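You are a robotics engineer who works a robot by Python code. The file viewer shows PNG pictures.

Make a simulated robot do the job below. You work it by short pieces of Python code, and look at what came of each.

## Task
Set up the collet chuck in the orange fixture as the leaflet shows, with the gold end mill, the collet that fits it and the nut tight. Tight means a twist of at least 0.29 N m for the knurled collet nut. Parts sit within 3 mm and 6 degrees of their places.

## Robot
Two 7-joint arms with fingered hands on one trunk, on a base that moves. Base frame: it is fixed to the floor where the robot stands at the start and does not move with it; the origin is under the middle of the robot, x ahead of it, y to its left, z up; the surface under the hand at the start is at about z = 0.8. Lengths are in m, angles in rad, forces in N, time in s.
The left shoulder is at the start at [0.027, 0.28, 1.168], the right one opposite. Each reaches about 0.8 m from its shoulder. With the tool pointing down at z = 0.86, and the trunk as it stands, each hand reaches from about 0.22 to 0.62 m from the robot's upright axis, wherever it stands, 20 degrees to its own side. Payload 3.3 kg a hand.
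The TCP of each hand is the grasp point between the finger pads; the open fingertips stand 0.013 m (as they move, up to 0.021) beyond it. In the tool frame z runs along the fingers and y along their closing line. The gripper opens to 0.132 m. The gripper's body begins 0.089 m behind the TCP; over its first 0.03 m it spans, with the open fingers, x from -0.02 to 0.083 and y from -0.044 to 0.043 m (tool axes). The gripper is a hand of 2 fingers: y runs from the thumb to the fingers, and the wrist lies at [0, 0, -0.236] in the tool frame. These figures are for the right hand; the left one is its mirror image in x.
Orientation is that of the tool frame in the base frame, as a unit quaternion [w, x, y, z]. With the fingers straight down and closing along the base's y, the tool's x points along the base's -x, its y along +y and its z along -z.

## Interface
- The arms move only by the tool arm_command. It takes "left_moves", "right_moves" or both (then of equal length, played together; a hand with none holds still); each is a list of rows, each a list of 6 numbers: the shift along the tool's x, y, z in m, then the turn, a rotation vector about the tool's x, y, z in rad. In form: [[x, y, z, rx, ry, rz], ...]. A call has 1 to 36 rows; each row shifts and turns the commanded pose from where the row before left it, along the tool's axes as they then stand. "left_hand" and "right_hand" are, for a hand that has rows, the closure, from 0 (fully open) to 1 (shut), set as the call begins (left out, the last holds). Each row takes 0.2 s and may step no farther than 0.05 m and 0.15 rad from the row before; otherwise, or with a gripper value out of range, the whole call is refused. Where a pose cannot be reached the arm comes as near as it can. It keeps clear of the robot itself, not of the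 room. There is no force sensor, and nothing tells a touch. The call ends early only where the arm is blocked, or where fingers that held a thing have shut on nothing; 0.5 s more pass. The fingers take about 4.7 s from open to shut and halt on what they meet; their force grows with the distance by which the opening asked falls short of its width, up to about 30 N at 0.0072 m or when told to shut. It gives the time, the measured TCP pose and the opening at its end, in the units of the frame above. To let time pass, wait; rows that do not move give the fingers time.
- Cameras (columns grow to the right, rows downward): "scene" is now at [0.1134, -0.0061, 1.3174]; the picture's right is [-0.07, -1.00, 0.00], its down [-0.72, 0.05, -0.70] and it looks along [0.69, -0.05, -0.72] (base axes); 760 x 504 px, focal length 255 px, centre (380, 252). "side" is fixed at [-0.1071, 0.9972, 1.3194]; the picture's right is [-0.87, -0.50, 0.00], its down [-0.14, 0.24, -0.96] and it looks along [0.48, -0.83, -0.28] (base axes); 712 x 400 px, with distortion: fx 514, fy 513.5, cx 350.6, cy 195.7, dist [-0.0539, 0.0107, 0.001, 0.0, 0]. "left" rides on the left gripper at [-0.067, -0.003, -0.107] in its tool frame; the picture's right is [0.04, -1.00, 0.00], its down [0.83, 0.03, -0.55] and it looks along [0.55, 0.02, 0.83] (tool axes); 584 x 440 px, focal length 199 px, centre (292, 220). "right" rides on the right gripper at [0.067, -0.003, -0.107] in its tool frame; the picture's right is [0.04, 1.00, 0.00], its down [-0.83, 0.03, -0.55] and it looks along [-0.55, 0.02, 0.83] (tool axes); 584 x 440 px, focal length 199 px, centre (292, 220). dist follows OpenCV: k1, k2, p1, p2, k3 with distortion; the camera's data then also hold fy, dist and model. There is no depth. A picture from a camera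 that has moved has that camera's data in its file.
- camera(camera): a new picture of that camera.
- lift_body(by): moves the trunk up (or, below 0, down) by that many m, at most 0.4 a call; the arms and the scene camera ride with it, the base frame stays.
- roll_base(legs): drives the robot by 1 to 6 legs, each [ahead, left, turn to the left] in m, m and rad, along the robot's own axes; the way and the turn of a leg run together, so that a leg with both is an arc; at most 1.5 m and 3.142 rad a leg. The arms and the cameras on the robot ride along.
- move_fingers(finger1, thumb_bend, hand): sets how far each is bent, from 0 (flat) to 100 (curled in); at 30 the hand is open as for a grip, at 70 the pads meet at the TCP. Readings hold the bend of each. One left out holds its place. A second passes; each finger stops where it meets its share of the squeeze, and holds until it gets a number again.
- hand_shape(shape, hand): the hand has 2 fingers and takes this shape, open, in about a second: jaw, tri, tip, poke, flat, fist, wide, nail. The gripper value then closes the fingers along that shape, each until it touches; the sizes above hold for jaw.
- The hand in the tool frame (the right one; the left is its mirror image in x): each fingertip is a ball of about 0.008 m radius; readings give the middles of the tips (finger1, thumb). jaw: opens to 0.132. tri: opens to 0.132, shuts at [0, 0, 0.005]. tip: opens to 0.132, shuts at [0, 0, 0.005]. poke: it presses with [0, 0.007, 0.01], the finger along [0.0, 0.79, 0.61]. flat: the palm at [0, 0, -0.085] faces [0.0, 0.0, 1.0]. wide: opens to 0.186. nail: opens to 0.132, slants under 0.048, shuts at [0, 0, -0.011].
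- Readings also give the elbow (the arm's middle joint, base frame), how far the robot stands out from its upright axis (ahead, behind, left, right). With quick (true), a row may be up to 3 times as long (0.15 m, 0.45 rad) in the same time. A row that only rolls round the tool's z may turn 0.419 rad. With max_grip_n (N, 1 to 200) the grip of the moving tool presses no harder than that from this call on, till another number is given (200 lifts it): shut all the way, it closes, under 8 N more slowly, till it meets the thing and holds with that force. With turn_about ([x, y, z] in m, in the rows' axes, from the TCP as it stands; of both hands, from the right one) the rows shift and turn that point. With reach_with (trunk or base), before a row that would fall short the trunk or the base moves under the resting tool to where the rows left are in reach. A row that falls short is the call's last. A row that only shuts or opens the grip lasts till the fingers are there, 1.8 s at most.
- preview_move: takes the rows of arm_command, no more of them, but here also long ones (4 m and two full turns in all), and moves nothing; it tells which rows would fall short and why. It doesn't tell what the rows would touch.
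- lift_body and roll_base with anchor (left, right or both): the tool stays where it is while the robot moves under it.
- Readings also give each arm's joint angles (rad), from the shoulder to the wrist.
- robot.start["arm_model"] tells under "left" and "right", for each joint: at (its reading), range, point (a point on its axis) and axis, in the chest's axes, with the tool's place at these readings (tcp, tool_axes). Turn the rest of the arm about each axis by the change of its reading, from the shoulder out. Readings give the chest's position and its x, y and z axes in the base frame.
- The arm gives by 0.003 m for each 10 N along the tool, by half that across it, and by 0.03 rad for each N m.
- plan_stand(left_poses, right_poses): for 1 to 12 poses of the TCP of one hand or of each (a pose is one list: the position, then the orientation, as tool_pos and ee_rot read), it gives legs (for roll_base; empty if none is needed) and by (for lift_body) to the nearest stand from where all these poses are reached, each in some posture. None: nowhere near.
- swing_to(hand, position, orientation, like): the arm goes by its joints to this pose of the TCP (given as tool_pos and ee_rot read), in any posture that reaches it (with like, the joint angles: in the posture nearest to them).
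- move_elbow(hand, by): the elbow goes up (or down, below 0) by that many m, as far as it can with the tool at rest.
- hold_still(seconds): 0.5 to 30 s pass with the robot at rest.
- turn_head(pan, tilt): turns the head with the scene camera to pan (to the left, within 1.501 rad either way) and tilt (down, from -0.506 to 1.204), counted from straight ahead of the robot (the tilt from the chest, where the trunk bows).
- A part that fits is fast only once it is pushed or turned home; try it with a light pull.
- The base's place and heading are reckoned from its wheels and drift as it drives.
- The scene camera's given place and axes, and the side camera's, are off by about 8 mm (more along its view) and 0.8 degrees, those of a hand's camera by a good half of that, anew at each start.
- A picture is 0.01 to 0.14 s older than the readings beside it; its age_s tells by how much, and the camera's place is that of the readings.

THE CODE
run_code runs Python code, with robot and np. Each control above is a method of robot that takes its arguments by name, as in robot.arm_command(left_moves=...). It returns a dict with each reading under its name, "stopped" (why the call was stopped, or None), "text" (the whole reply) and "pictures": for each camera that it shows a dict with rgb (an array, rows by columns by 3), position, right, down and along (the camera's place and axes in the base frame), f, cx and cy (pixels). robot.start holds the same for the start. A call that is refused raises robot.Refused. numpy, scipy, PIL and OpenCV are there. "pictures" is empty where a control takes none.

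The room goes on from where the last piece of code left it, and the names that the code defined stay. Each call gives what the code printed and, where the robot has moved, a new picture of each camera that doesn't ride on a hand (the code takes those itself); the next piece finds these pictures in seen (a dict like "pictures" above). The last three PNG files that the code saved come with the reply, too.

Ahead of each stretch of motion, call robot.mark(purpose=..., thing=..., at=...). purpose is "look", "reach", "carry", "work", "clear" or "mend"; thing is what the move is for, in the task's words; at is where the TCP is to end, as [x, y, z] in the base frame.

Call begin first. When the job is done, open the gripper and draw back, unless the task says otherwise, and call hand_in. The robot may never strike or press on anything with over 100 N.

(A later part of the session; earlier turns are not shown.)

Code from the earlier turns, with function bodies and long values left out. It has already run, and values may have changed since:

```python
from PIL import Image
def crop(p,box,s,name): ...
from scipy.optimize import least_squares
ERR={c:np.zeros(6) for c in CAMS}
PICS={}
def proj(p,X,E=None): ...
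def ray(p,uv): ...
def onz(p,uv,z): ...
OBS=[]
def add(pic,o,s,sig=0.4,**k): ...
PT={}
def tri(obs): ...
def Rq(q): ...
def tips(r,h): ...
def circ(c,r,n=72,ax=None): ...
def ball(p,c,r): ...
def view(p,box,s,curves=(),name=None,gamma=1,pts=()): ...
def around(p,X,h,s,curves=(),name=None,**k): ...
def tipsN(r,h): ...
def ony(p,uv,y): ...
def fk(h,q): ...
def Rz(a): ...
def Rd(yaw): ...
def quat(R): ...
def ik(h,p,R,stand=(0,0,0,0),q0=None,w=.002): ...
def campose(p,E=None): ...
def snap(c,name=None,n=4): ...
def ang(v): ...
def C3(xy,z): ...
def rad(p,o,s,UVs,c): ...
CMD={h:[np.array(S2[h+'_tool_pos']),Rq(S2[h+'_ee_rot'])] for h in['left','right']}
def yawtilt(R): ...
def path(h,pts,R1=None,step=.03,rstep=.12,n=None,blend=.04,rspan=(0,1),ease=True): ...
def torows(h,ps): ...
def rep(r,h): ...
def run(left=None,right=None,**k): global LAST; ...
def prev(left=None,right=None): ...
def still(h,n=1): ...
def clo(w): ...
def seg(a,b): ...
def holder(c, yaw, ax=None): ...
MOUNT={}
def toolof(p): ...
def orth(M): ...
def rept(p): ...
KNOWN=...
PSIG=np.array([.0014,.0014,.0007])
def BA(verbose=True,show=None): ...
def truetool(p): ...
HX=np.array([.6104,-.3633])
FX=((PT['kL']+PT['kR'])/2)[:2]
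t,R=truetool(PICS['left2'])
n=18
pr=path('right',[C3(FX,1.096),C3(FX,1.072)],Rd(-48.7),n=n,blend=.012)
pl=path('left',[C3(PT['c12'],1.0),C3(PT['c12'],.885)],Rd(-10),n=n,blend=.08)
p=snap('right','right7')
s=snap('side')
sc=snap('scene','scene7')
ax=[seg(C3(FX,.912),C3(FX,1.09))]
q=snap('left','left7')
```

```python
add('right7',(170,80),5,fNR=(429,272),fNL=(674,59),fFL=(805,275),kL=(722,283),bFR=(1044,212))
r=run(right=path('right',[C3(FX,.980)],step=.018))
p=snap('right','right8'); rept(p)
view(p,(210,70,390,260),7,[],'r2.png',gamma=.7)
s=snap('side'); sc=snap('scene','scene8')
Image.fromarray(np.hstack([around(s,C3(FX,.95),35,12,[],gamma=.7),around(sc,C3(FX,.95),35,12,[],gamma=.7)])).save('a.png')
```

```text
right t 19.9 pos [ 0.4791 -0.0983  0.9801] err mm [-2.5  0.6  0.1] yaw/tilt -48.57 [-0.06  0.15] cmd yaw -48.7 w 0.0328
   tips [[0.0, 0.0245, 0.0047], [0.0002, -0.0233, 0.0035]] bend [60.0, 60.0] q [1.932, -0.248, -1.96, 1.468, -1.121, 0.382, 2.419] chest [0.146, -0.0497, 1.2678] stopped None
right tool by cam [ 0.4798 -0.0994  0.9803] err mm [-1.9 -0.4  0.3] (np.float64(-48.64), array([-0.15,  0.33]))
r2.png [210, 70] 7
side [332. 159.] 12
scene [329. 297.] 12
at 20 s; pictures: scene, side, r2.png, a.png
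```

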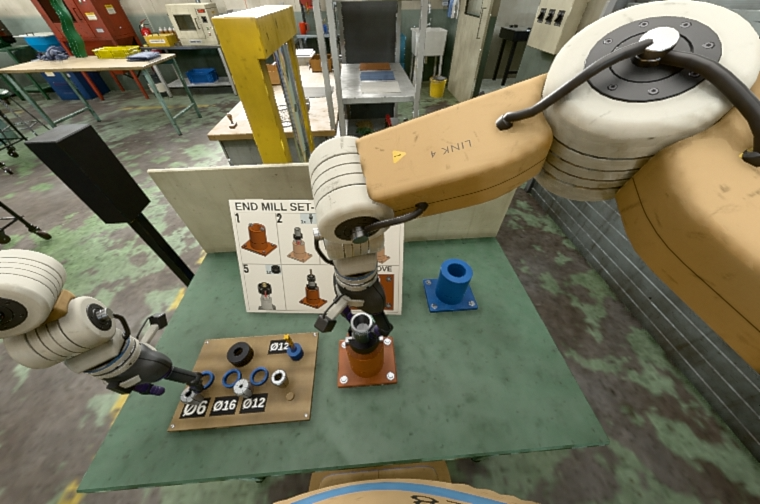

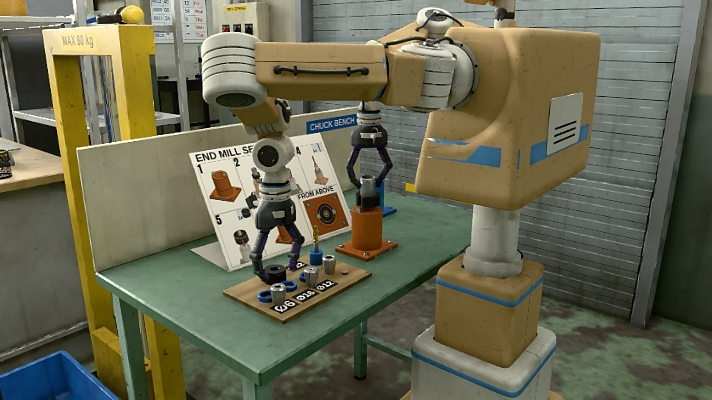

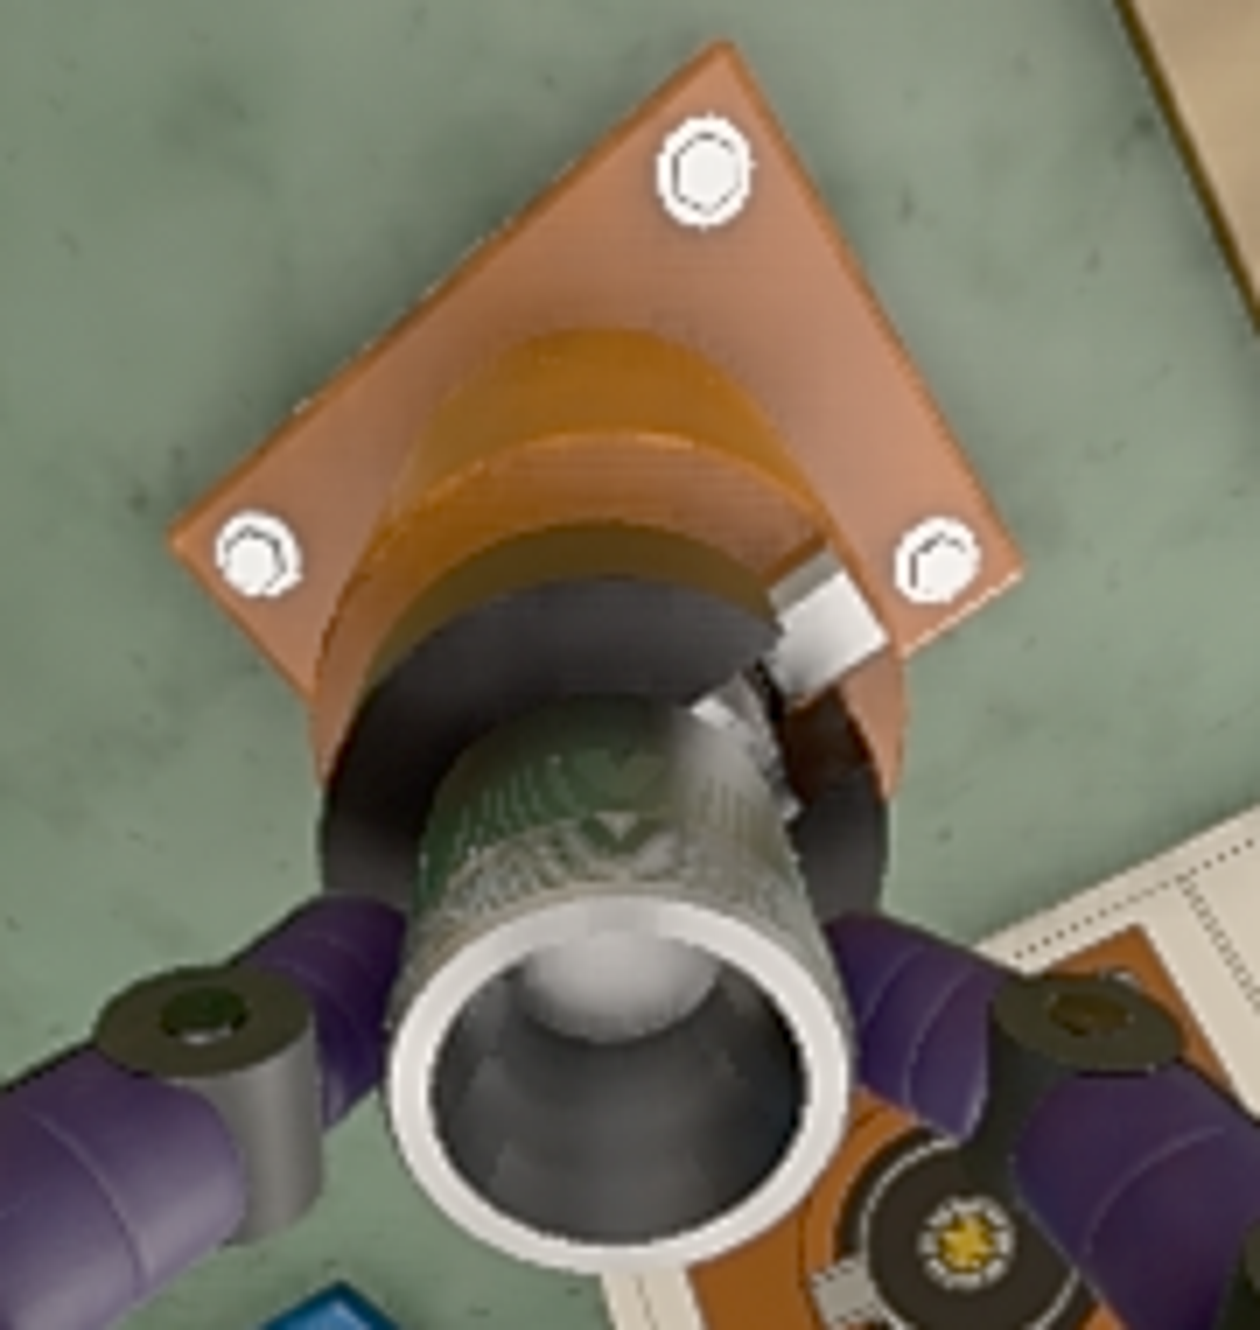

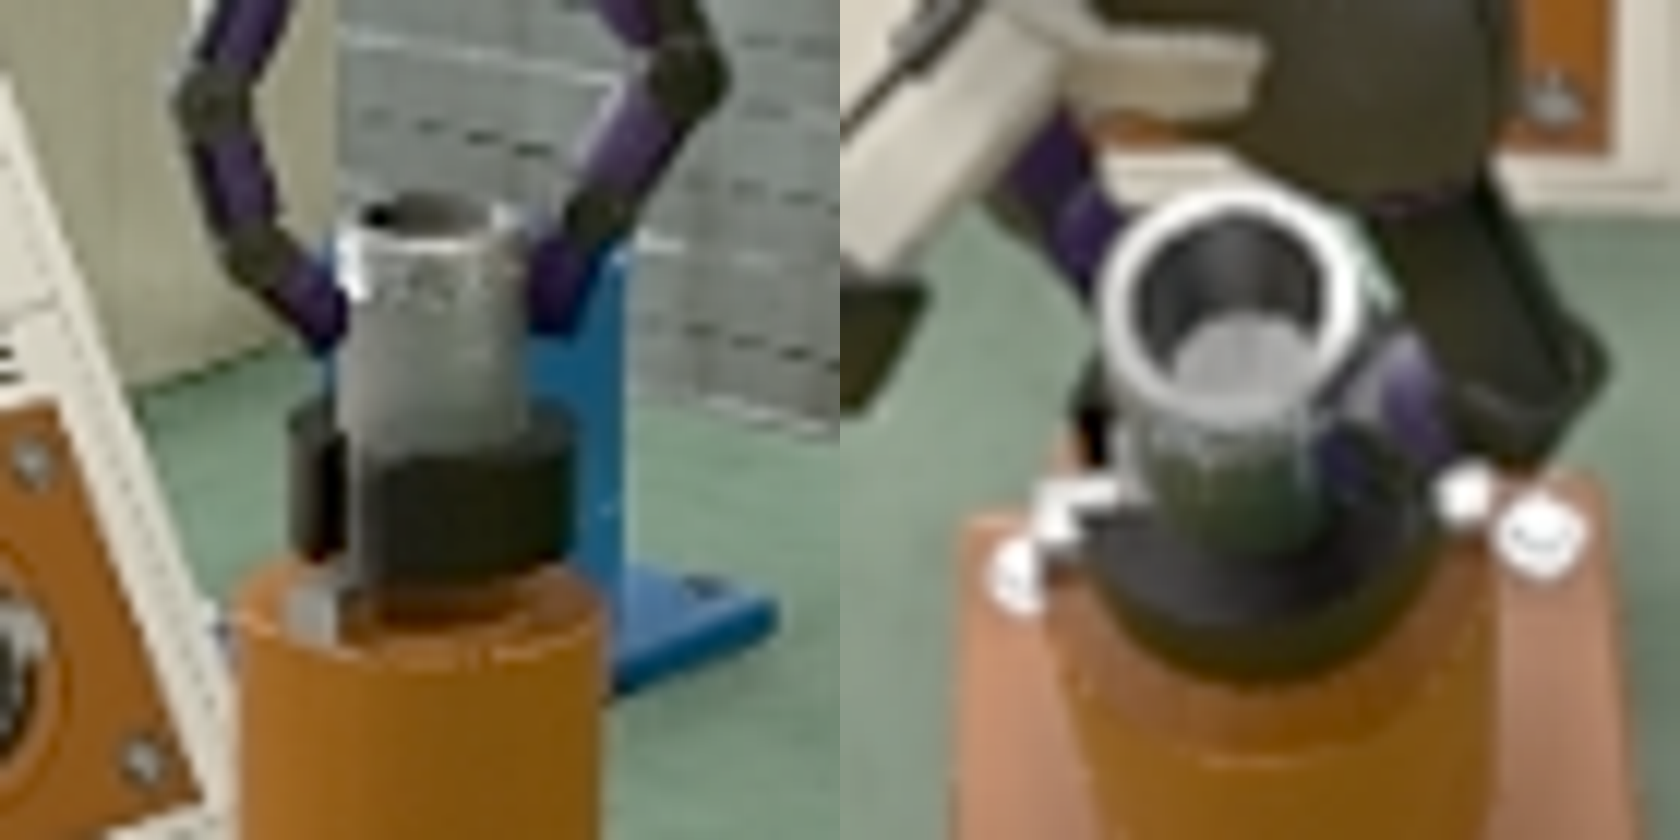

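```python
def locate(name,show=True):
    p=PICS[name]; ob=[o for o in OBS if o[0]==name and o[1] in PT]; campose(p)
    def f(e):
        E=dict(ERR); E['p_'+name]=e
        return np.concatenate([(proj(p,PT[n],E)-uv)/s for _,n,uv,s in ob]+[p['R']@e[:3]/PSIG,e[3:]/.0015])
    s=least_squares(f,np.zeros(6),x_scale=.001); ERR['p_'+name]=s.x
    print(name,'shift',(1000*p['R']@s.x[:3]).round(1),s.x[3:],'res',s.fun[:-6].round(1))
    if p['cam'] in MOUNT: t,R=truetool(p); print(' tool',t,yawtilt(R)); return t,R
add('right8',(210,70),7,fNR=(257,554),fNL=(704,171),fFL=(937,560))
t,R=locate('right8')
def px(o,s,U,V): return np.array([o[0]+U/s,o[1]+V/s])
dz=t[2]-.967-.0004
top=onz(p,px((210,70),7,620,1096),.9814+dz); print('top',top,1000*(top[:2]-FX))
for nm,U,V,z in[('bn',764,589,.9125),('bf',832,688,.9125),('tn',781,632,.9362),('tf',864,759,.9362)]:
    X=onz(p,px((210,70),7,U,V),z+dz); print(nm,1000*Rz(np.radians(-80.6))@(X-C3(FX,.912)))
for nm,U,V,z in[('k1',839,567,.922),('k2',889,638,.922),('k3',827,548,.920)]:
    X=onz(p,px((210,70),7,U,V),z); print(nm,1000*Rz(np.radians(-80.6))@(X-C3(FX,.912)))
```

```text
right8 shift [-0.3  0.2  0. ] [ 0.0001 -0.     -0.    ] res [ 0.1  0.2  0.1 -0.4 -0.2  0.2]
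 tool [ 0.4794 -0.0992  0.9803] (np.float64(-48.64), array([-0.16,  0.34]))
top [ 0.48   -0.0979  0.9943] [-1.6044  1.0103]
bn [29.0454  9.1473 13.4366]
bf [29.2258 -5.6849 13.4366]
tn [29.4585 11.5991 37.1366]
tf [29.2538 -5.1366 37.1366]
k1 [37.2421  4.9697 10.    ]
k2 [37.7274 -5.8529 10.    ]
k3 [37.2308  7.0661  8.    ]
at 20 s; pictures: none, as the robot has not moved
```

```python
g=FX+[.0016,-.0005]
r=run(right=[(C3(g,z),Rd(-49.7)) for z in(.9785,.975,.971,.9675,.9655)])
p=snap('right','right9'); rept(p)
view(p,(210,70,390,260),7,[],'r2.png',gamma=.7)
s=snap('side'); sc=snap('scene','scene9')
H=holder(C3(FX,.9814),80.6)
Image.fromarray(np.hstack([around(s,C3(FX,.95),35,12,H,gamma=.7),around(sc,C3(FX,.95),35,12,H,gamma=.7)])).save('a.png')
```

```text
right t 21.2 pos [ 0.4831 -0.0987  0.9668] err mm [-0.1  0.7  1.3] yaw/tilt -49.54 [-0.31  0.14] cmd yaw -49.7 w 0.0328
   tips [[0.0, 0.0245, 0.0047], [-0.0002, -0.0231, 0.0042]] bend [60.0, 60.0] q [1.897, -0.258, -1.981, 1.442, -1.112, 0.363, 2.419] chest [0.1459, -0.0497, 1.2678] stopped None
right tool by cam [ 0.4828 -0.0995  0.9674] err mm [-0.5 -0.1  1.9] (np.float64(-49.67), array([-0.17,  0.26]))
r2.png [210, 70] 7
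side [332. 159.] 12
scene [328. 297.] 12
at 21 s; pictures: scene, side, r2.png, a.png
```

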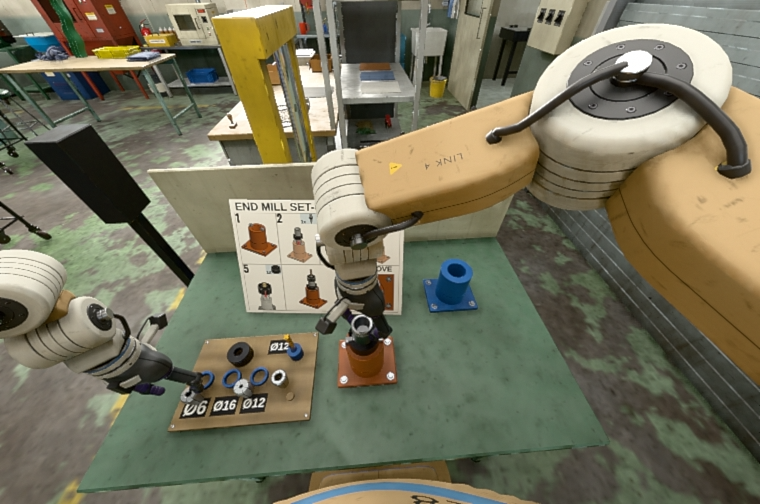

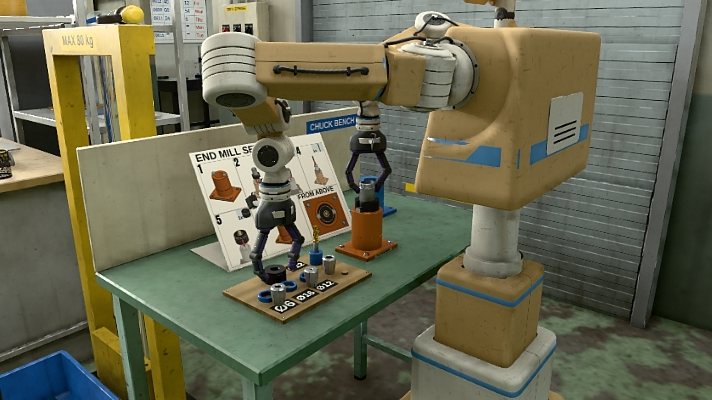

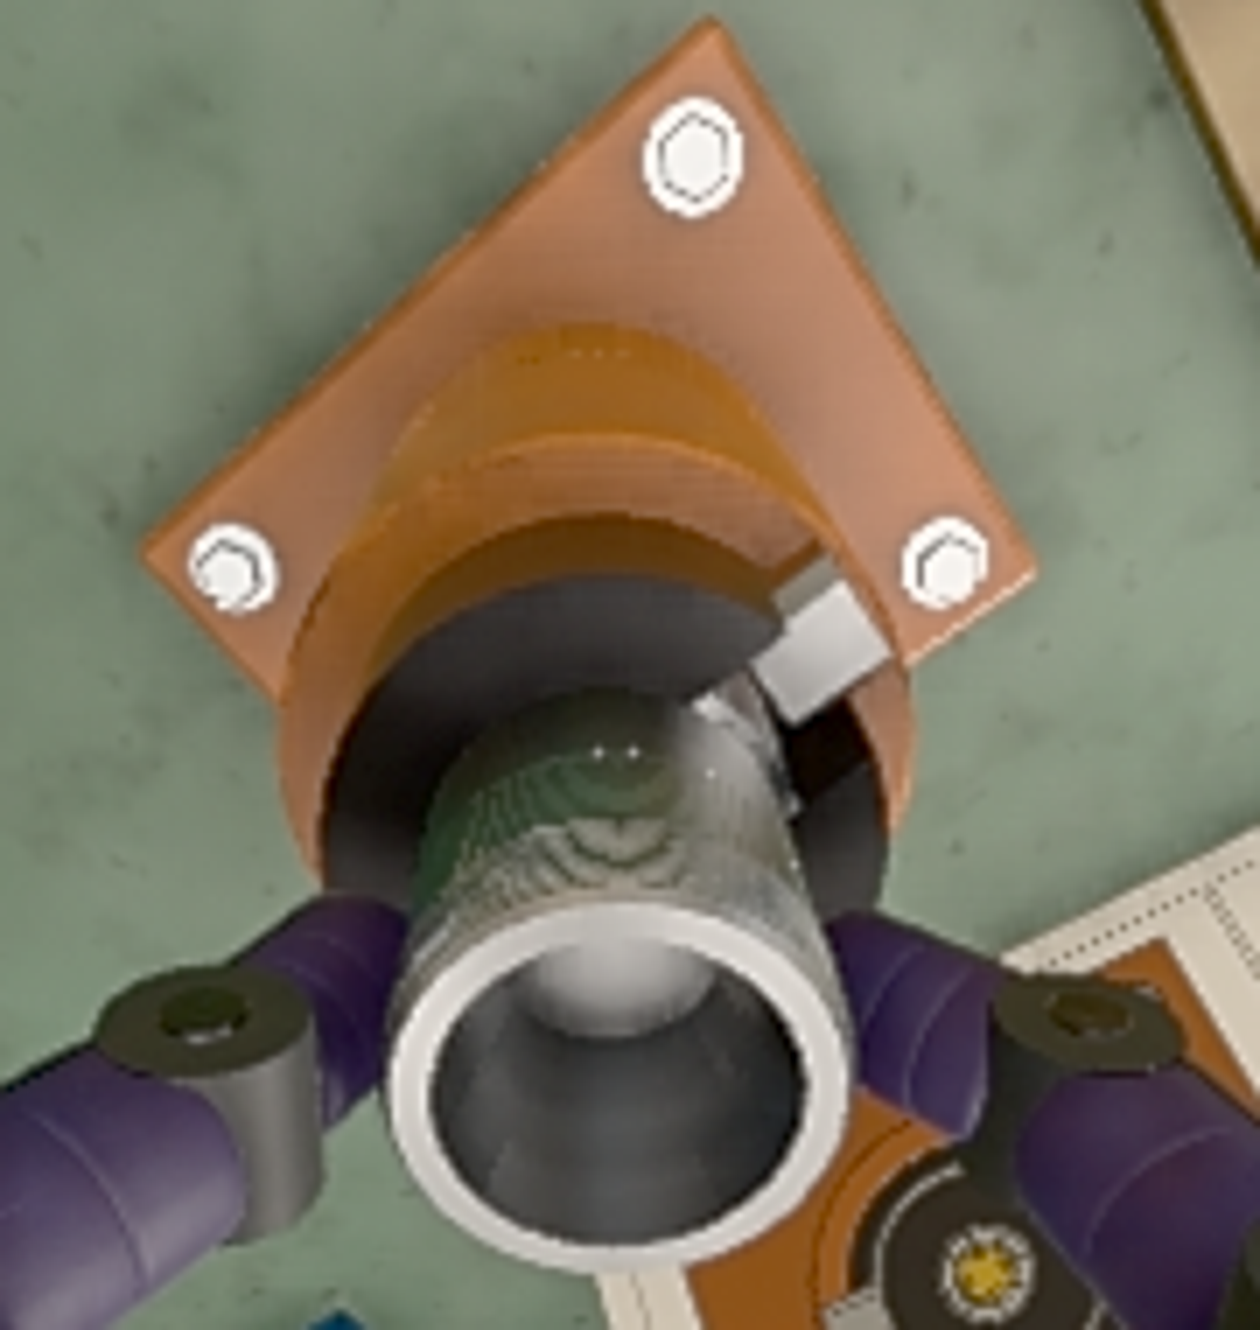

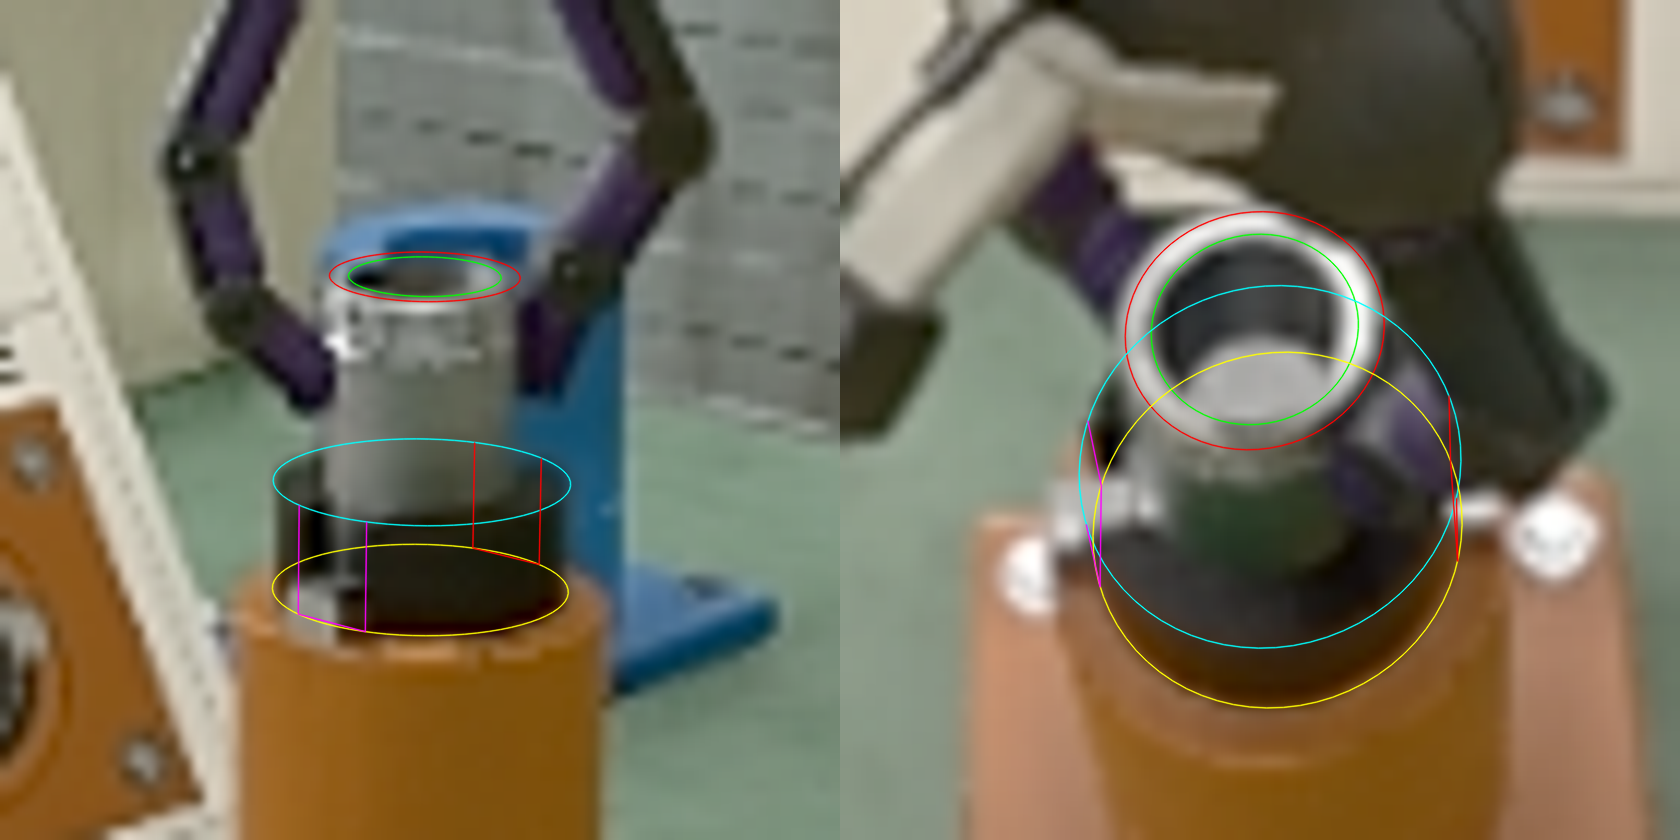

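```python
add('right9',(210,70),7,fNR=(233,567),fNL=(693,156),fFL=(945,563))
robot.mark(purpose='work',thing='collet chuck, pressed home in the fixture',at=list(C3(g,.963)))
r=run(right=[(C3(g,z),Rd(-49.7)) for z in(.964,.9625)])
robot.mark(purpose='clear',thing='collet chuck',at=[.46,-.29,1.06])
r=run(right=[(C3(g,z),Rd(-49.7)) for z in(.966,.967,.967)],right_hand=clo(.07))
r=run(right=path('right',[C3(g,1.04),[.46,-.29,1.06]],Rd(0),rspan=(.2,1),blend=.04))
p=snap('right','right10'); rept(p)
view(p,(380,40,584,260),6,holder(C3(FX,.9814),80.6),'r2.png',gamma=.7)
q=snap('left','left10'); rept(q)
view(q,(200,150,380,250),8,name='l.png',gamma=.7)
view(q,(320,0,584,230),5,name='l2.png',gamma=.7);
```

```text
right t 21.7 pos [ 0.4817 -0.0995  0.9665] err mm [-1.5 -0.1  4. ] yaw/tilt -49.54 [-0.16  0.2 ] cmd yaw -49.7 w 0.0328
   tips [[0.0, 0.0245, 0.0047], [-0.0002, -0.0231, 0.0042]] bend [60.0, 60.0] q [1.894, -0.257, -1.983, 1.442, -1.11, 0.36, 2.419] chest [0.1466, -0.0505, 1.2681] stopped None
right t 22.8 pos [ 0.4815 -0.099   0.9671] err mm [-1.7  0.4  0.1] yaw/tilt -49.54 [-0.16  0.2 ] cmd yaw -49.7 w 0.0696
   tips [[-0.0004, 0.0416, 0.0053], [0.0007, -0.0441, 0.0053]] bend [49.0, 49.0] q [1.897, -0.26, -1.979, 1.436, -1.114, 0.365, 2.414] chest [0.1465, -0.0505, 1.2681] stopped None
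right t 26.0 pos [ 0.4589 -0.2896  1.0615] err mm [-1.1  0.4  1.5] yaw/tilt 0.0 [0.23 0.  ] cmd yaw 0.0 w 0.0695
   tips [[-0.0002, 0.0425, 0.0054], [0.0007, -0.0441, 0.0053]] bend [49.0, 49.0] q [2.239, 0.358, -2.075, 1.979, -1.096, 0.457, 1.408] chest [0.1451, -0.0519, 1.2671] stopped None
right tool by cam [ 0.4583 -0.2902  1.0609] err mm [-1.7 -0.2  0.9] (np.float64(0.01), array([0.27, 0.04]))
r2.png [380, 40] 6
left tool by cam [0.4844 0.2664 0.8879] err mm [-1.3  0.2  2.9] (np.float64(-10.15), array([-0.08,  0.01]))
l.png [200, 150] 8
l2.png [320, 0] 5
at 26 s; pictures: scene, side, r2.png, l.png, l2.png
```

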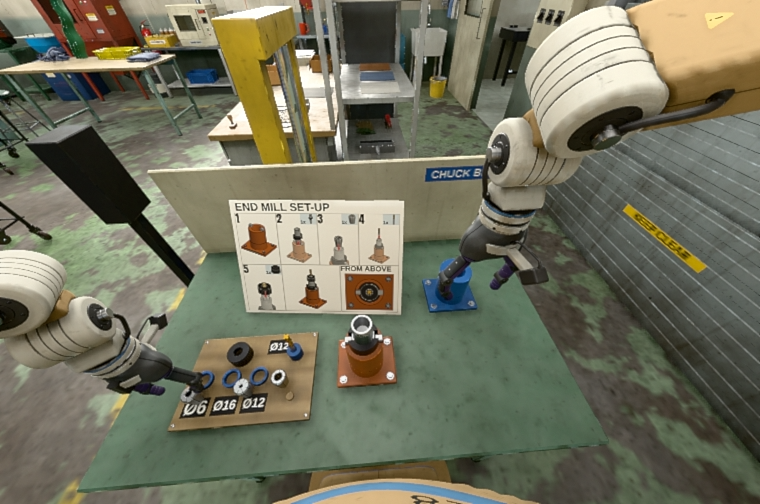

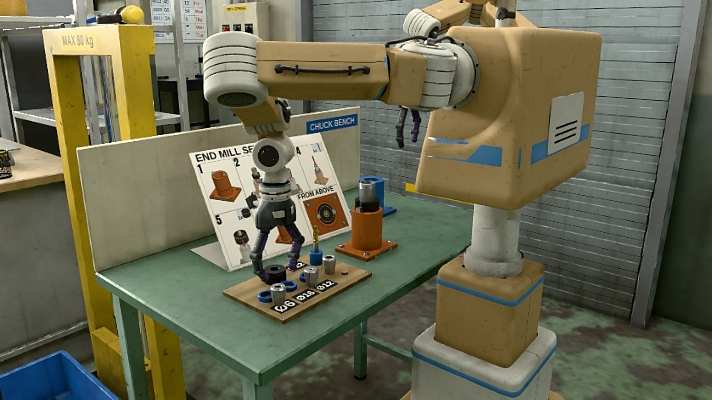

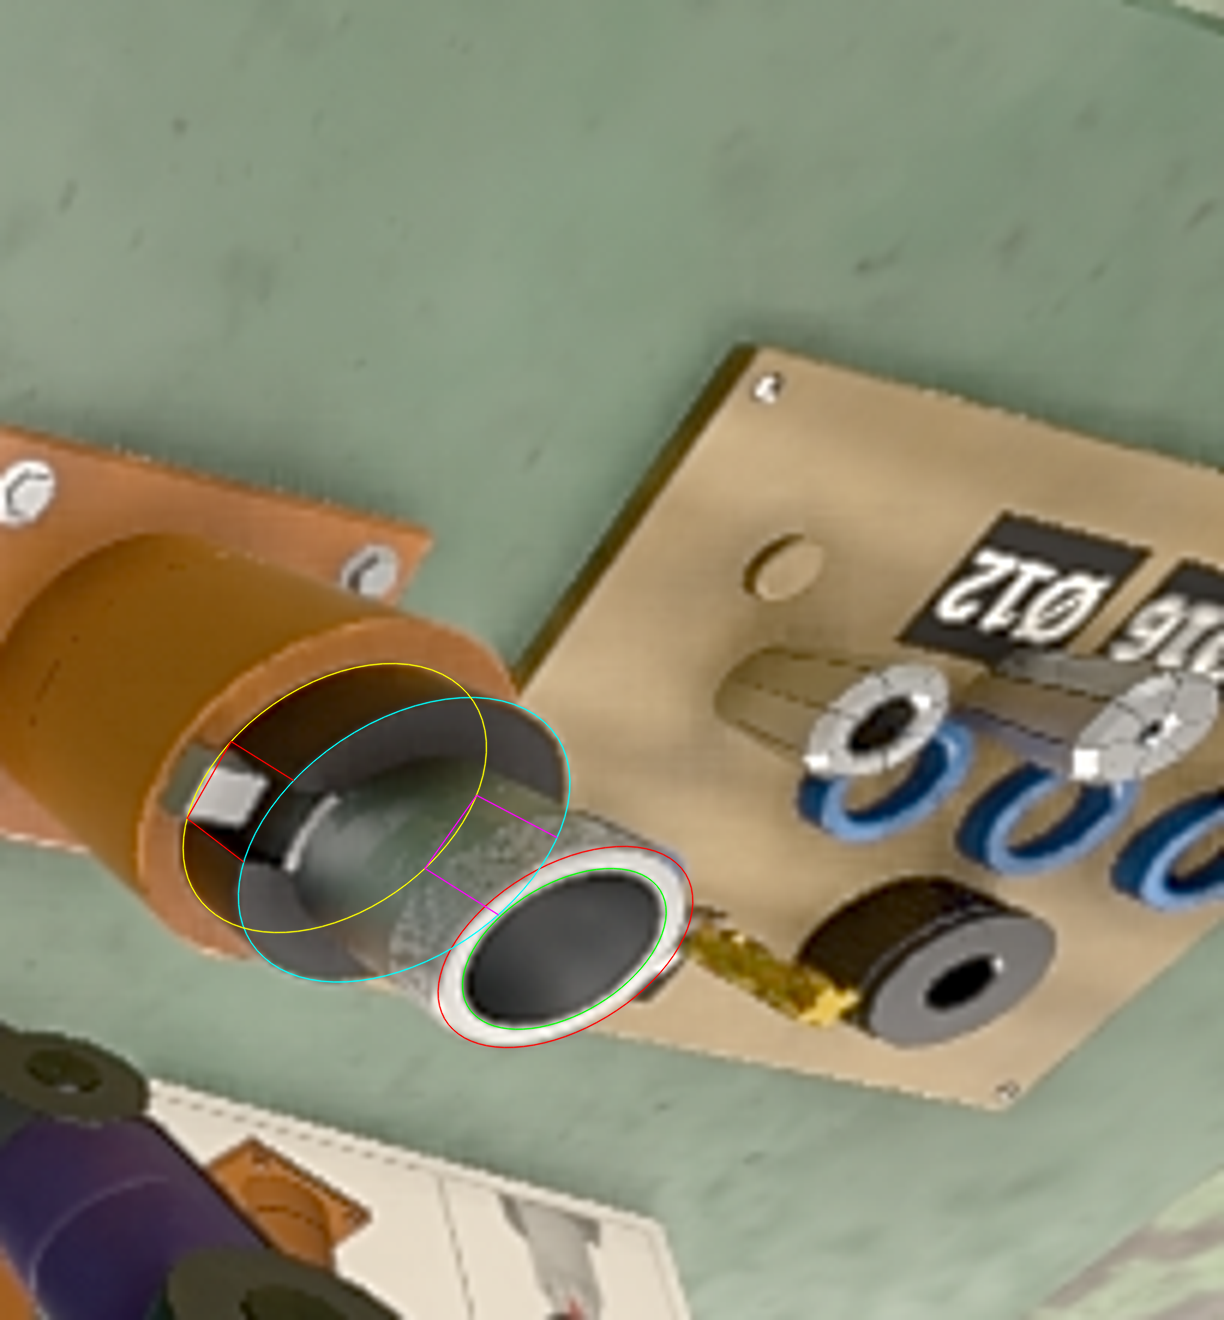

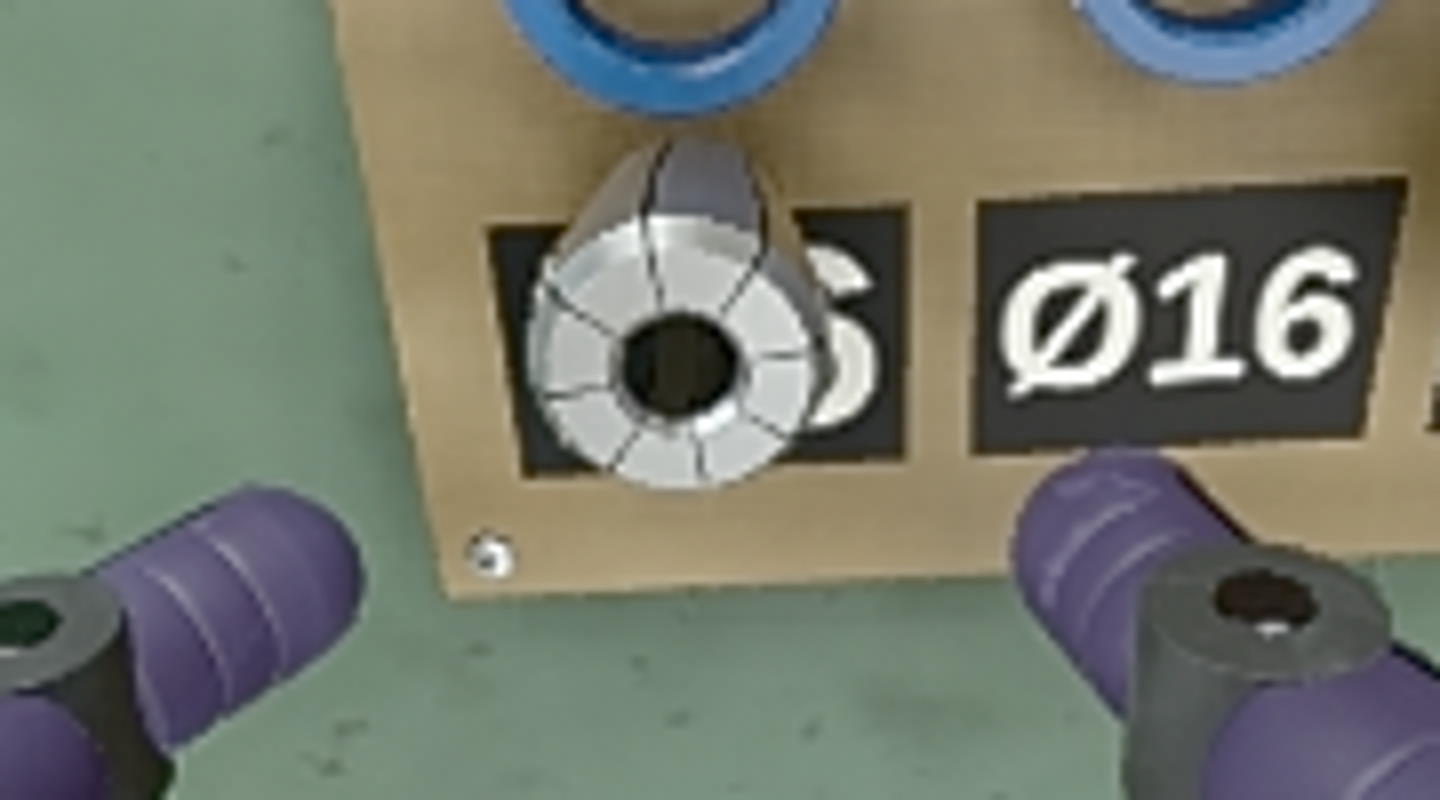

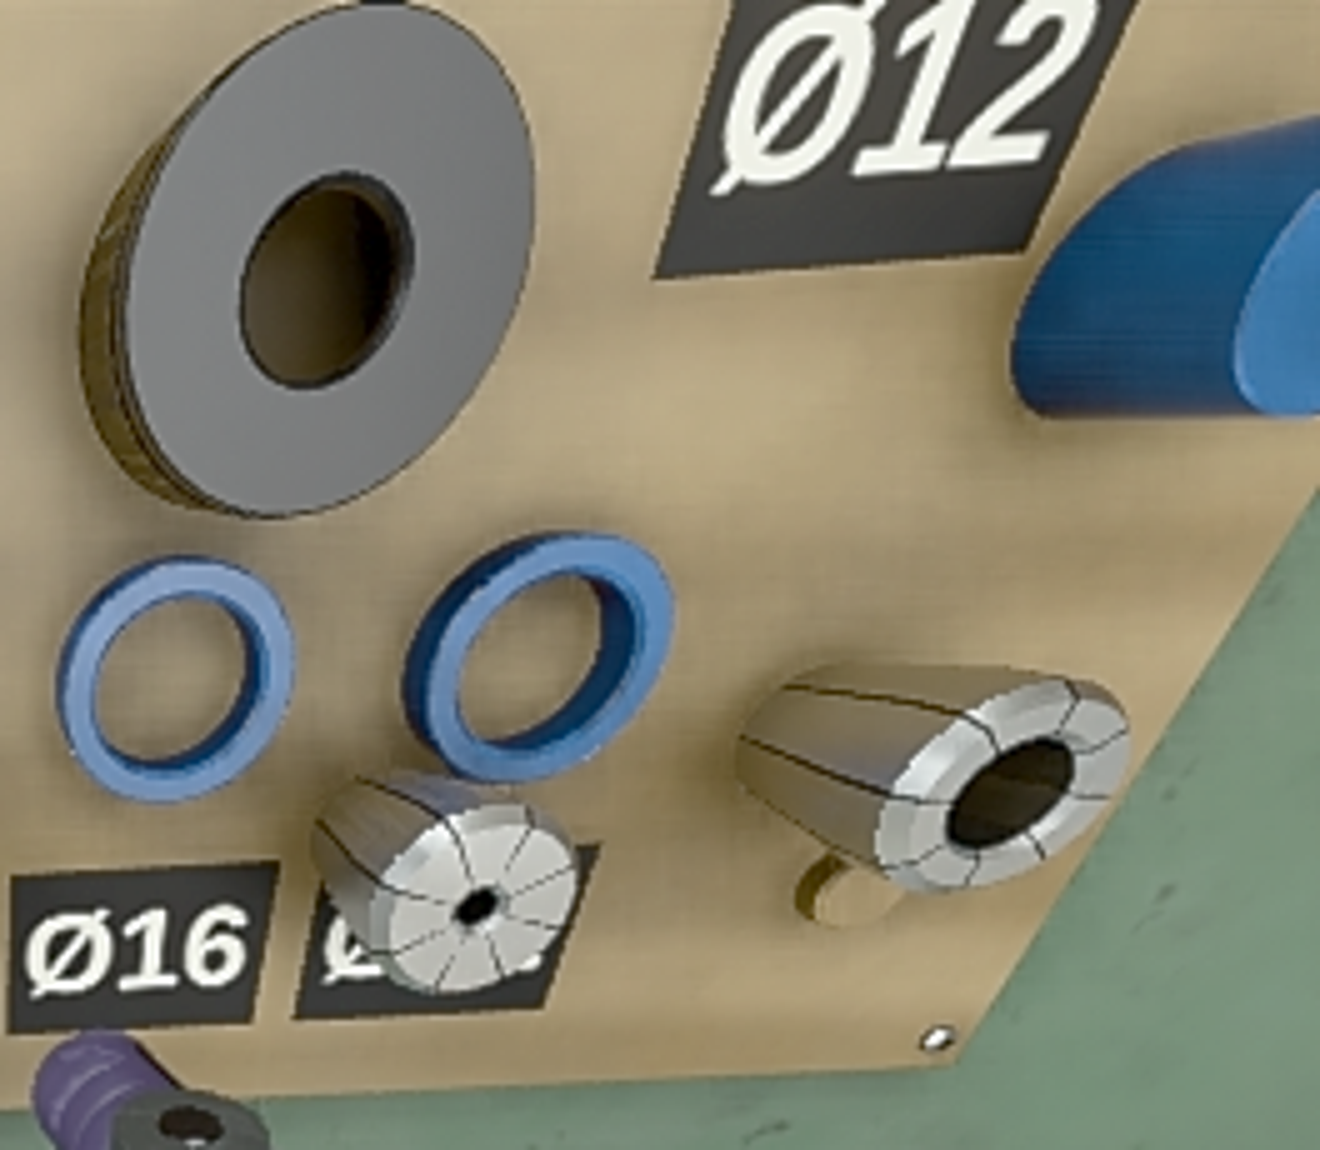

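```python
add('left10',(200,150),8,c12=(678,373),bNL=(490,556))
add('left10',(320,0),5,nut=(325,285),c6=(478,908),c16=(1011,797),bNR=(937,1039))
add('right10',(380,40),6,fNR=(26,492),fNL=(371,572),bNR=(768,388),peg=(789,567),c16=(885,722),c6=(1153,728),nut=(960,982),mill=(830,1005),bFR=(1007,1089),ntop=(563,950))
add('right9',(210,70),7,ntop=(619,1099))
sc=snap('scene','scene10')
add('scene9',(328,297),12,ntop=(1248-840,327))
KNOWN+=[('Tleft',np.array([0,.0353,.005]),np.array([233.2,222.4]),.8),('Tleft',np.array([0,-.0363,.005]),np.array([339,218.1]),.8)]
BA(show=['ntop','hole','kL','kR','c12','mill','nut','bNR'])
t,R=truetool(q); print(t,R.T@(PT['c12']-t))
print('bore',rad(q,(200,150),8,[(621,364),(739,364),(680,311),(680,418)],PT['c12']-[0,0,.0015]),'chamfer',rad(q,(200,150),8,[(607,372),(752,372),(680,436)],PT['c12']),'face',rad(q,(200,150),8,[(538,372),(815,372),(677,250),(677,491)],PT['c12']))
cs=[circ(PT['c12']-[0,0,z],r) for z,r in [(0,.0145),(.004,.0165),(.040,.0115)]]
view(q,(255,160,315,220),14,cs,name='l.png',gamma=.7)
cs=[circ(PT['c16']-[0,0,z],r) for z,r in [(0,.0145),(.004,.0165),(.040,.0115)]]
view(q,(460,120,555,190),14,cs,name='l2.png',gamma=.7);
```

```text
scene [ 0.0053 -0.005   0.0063 -0.0081 -0.0102  0.0042] [0.0014 0.0014 0.0011 0.0026 0.0022 0.0019]
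side [-0.0013  0.002  -0.0042 -0.0043 -0.0005 -0.0044] [0.0028 0.0026 0.0034 0.0021 0.0023 0.0026]
left [ 0.0049 -0.0053 -0.004   0.0068 -0.0055  0.0013] [0.0005 0.0005 0.0007 0.0024 0.0021 0.0019]
right [-0.0018 -0.0006 -0.0023 -0.0056 -0.0022  0.002 ] [0.0004 0.0004 0.0006 0.0019 0.0016 0.0017]
G [-0.0004  0.0004  0.0001] [0.001  0.0011 0.0013]
p_left0 [-0.5  0.   0.4]; p_left10 [-0.  -1.2 -0.3]; p_left2 [ 0.1 -0.3 -0.2]; p_right0 [-0.1  0.1 -0.1]; p_right10 [ 0.7 -0.1  0.2]; p_right2 [ 0.6  0.7 -0.3]; p_right3 [0.5 1.1 0. ]; p_right4 [-1.2 -0.8  0.3]; p_right5 [-0.1  0.1 -0.1]; p_right6 [ 1.4 -0.9  0. ]; p_right7 [-0.7  1.   0. ]; p_right8 [-0.4  0.1  0.1]; p_right9 [-0.8  0.3 -0.3]; p_scene0 [ 0.5 -0.3  0.1]; p_scene2 [-0.3  0.  -0.1]; p_scene9 [ 0.2 -0.1  0. ]; 
ntop [ 0.4825 -0.0982  0.9813] [0.0006 0.0006 0.0008]
hole [ 0.4814 -0.0988  0.9122] [0.0007 0.0006 0.0011]
kL [ 0.4866 -0.0683  0.9224] [0.0006 0.0005 0.0008]
kR [ 0.4766 -0.1293  0.9225] [0.0006 0.0005 0.0008]
c12 [0.4857 0.2662 0.8485] [0.0009 0.0008 0.0009]
mill [0.5331 0.0597 0.904 ] [0.0007 0.0006 0.0008]
nut [0.5591 0.1852 0.8378] [0.0008 0.0007 0.0009]
bNR [0.4022 0.0441 0.8098] [0.0007 0.0006 0.0009]
res scene0 kL [ 0.2489 -0.6863]
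res right10 bFR [-107.2094  -21.0049]
known Tleft [-0.9083 -1.1045]
known Tleft [-0.3533  0.2419]
known Tright [ 1.028 -0.493]
known Tright [-0.6114  0.0131]
known Tright [-0.4487 -0.1439]
known Tright [0.2512 0.384 ]
known Tleft [ 0.0999 -0.2585]
known Tleft [0.1368 0.2705]
[0.4844 0.2652 0.8876] [-0.0012  0.0012  0.0391]
bore [6.  6.1 5.7 6.4] chamfer [7.4 7.4 7.8] face [14.4 13.9 12.9 14.5]
l.png [255, 160] 14
l2.png [460, 120] 14
at 26 s; pictures: l.png, l2.png
```

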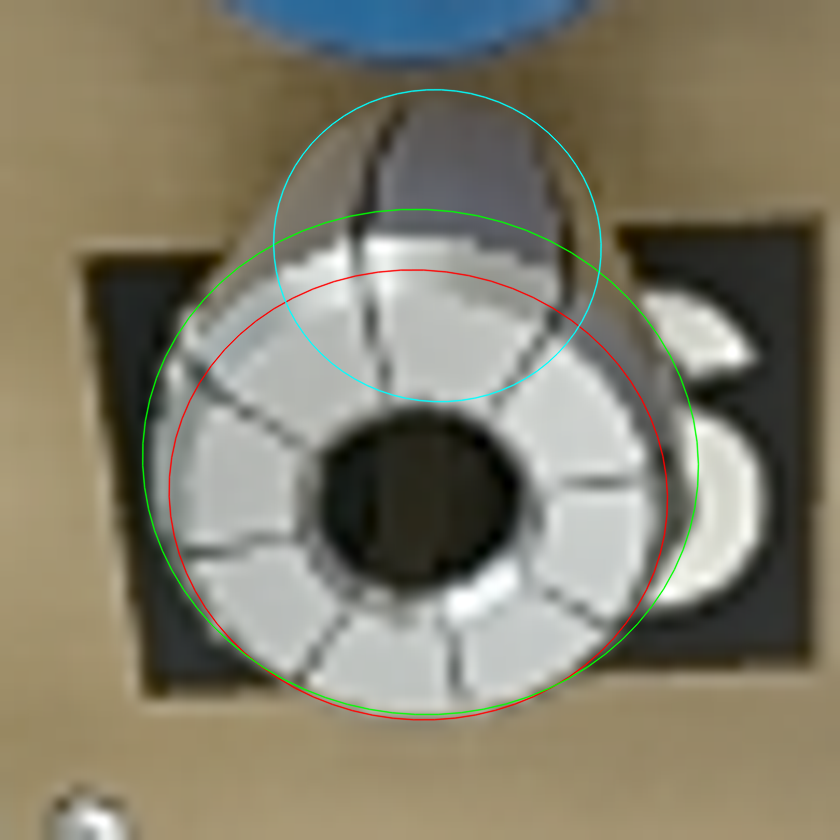

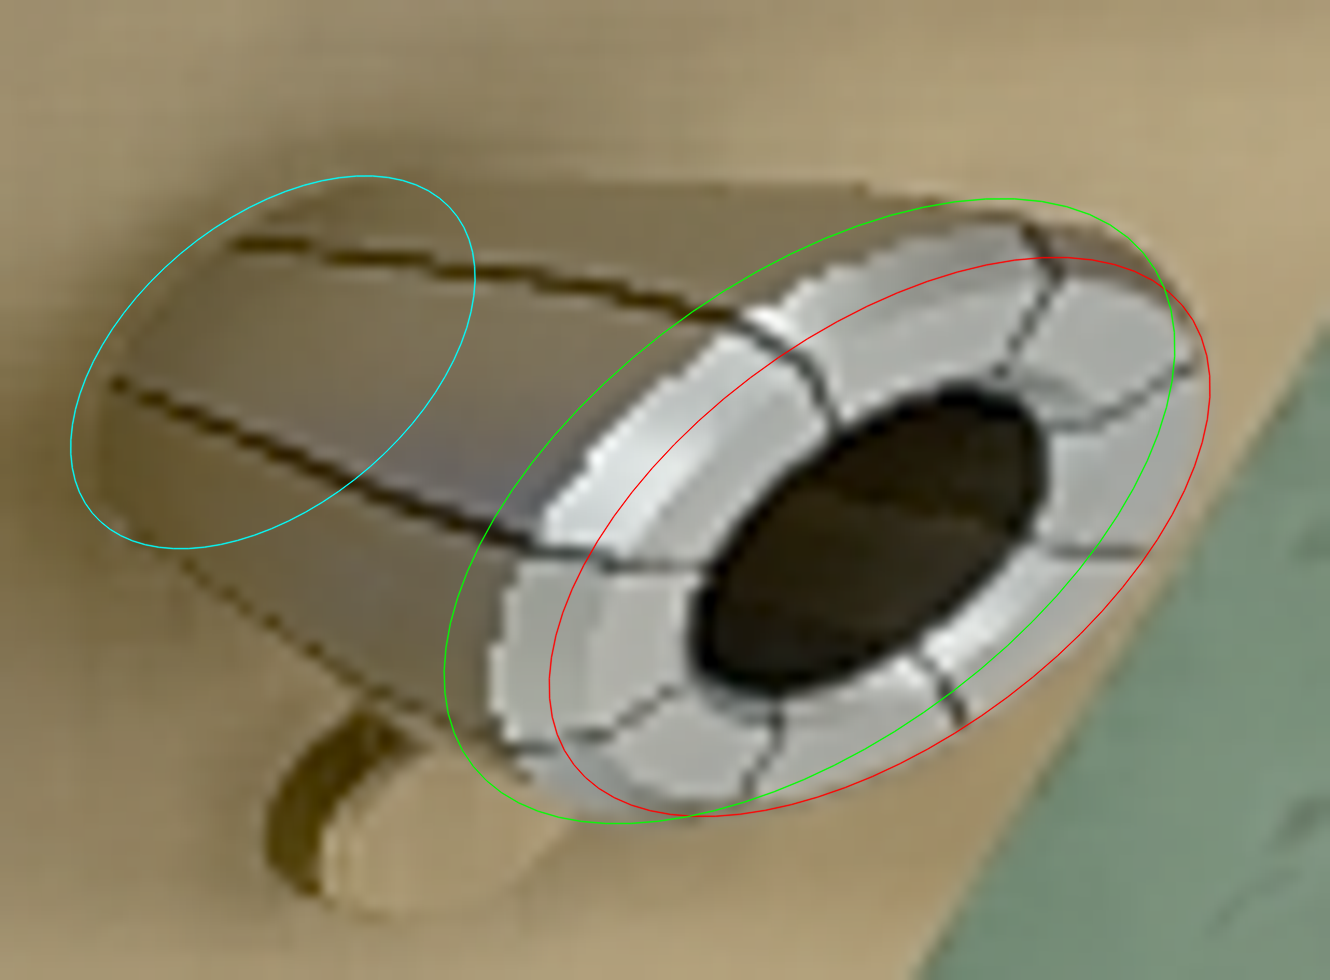

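```python
OBS[:]=[(o[0],'bFL',o[2],o[3]) if (o[0],o[1])==('right10','bFR') else o for o in OBS]
cx=PT['c12'][:2]+[.0006,.0003]
robot.mark(purpose='reach',thing='12 mm collet',at=list(C3(PT['c12'],.8475)))
r=run(left=path('left',[C3(cx,.8475)],step=.015))
q=snap('left','left11'); rept(q)
view(q,(200,170,380,290),8,name='l.png',gamma=.7)
view(q,(320,40,584,270),5,name='l2.png',gamma=.7)
s=snap('side'); around(s,PT['c12'],35,12,[],'a.png',gamma=.7);
```

```text
left t 27.4 pos [0.4833 0.2653 0.8492] err mm [-3.  -1.2  1.7] yaw/tilt -10.1 [0. 0.] cmd yaw -10.0 w 0.0552
   tips [[0.0004, 0.0362, 0.0045], [-0.0004, -0.0358, 0.0051]] bend [53.0, 53.0] q [1.588, 1.035, -2.128, 2.047, -1.072, -0.241, -2.199] chest [0.1451, -0.0518, 1.2671] stopped None
left tool by cam [0.4835 0.2671 0.8483] err mm [-2.9  0.6  0.8] (np.float64(-10.15), array([-0.09,  0.11]))
l.png [200, 170] 8
l2.png [320, 40] 5
a.png [243, 251] 12
at 27 s; pictures: scene, side, l.png, l2.png, a.png
```

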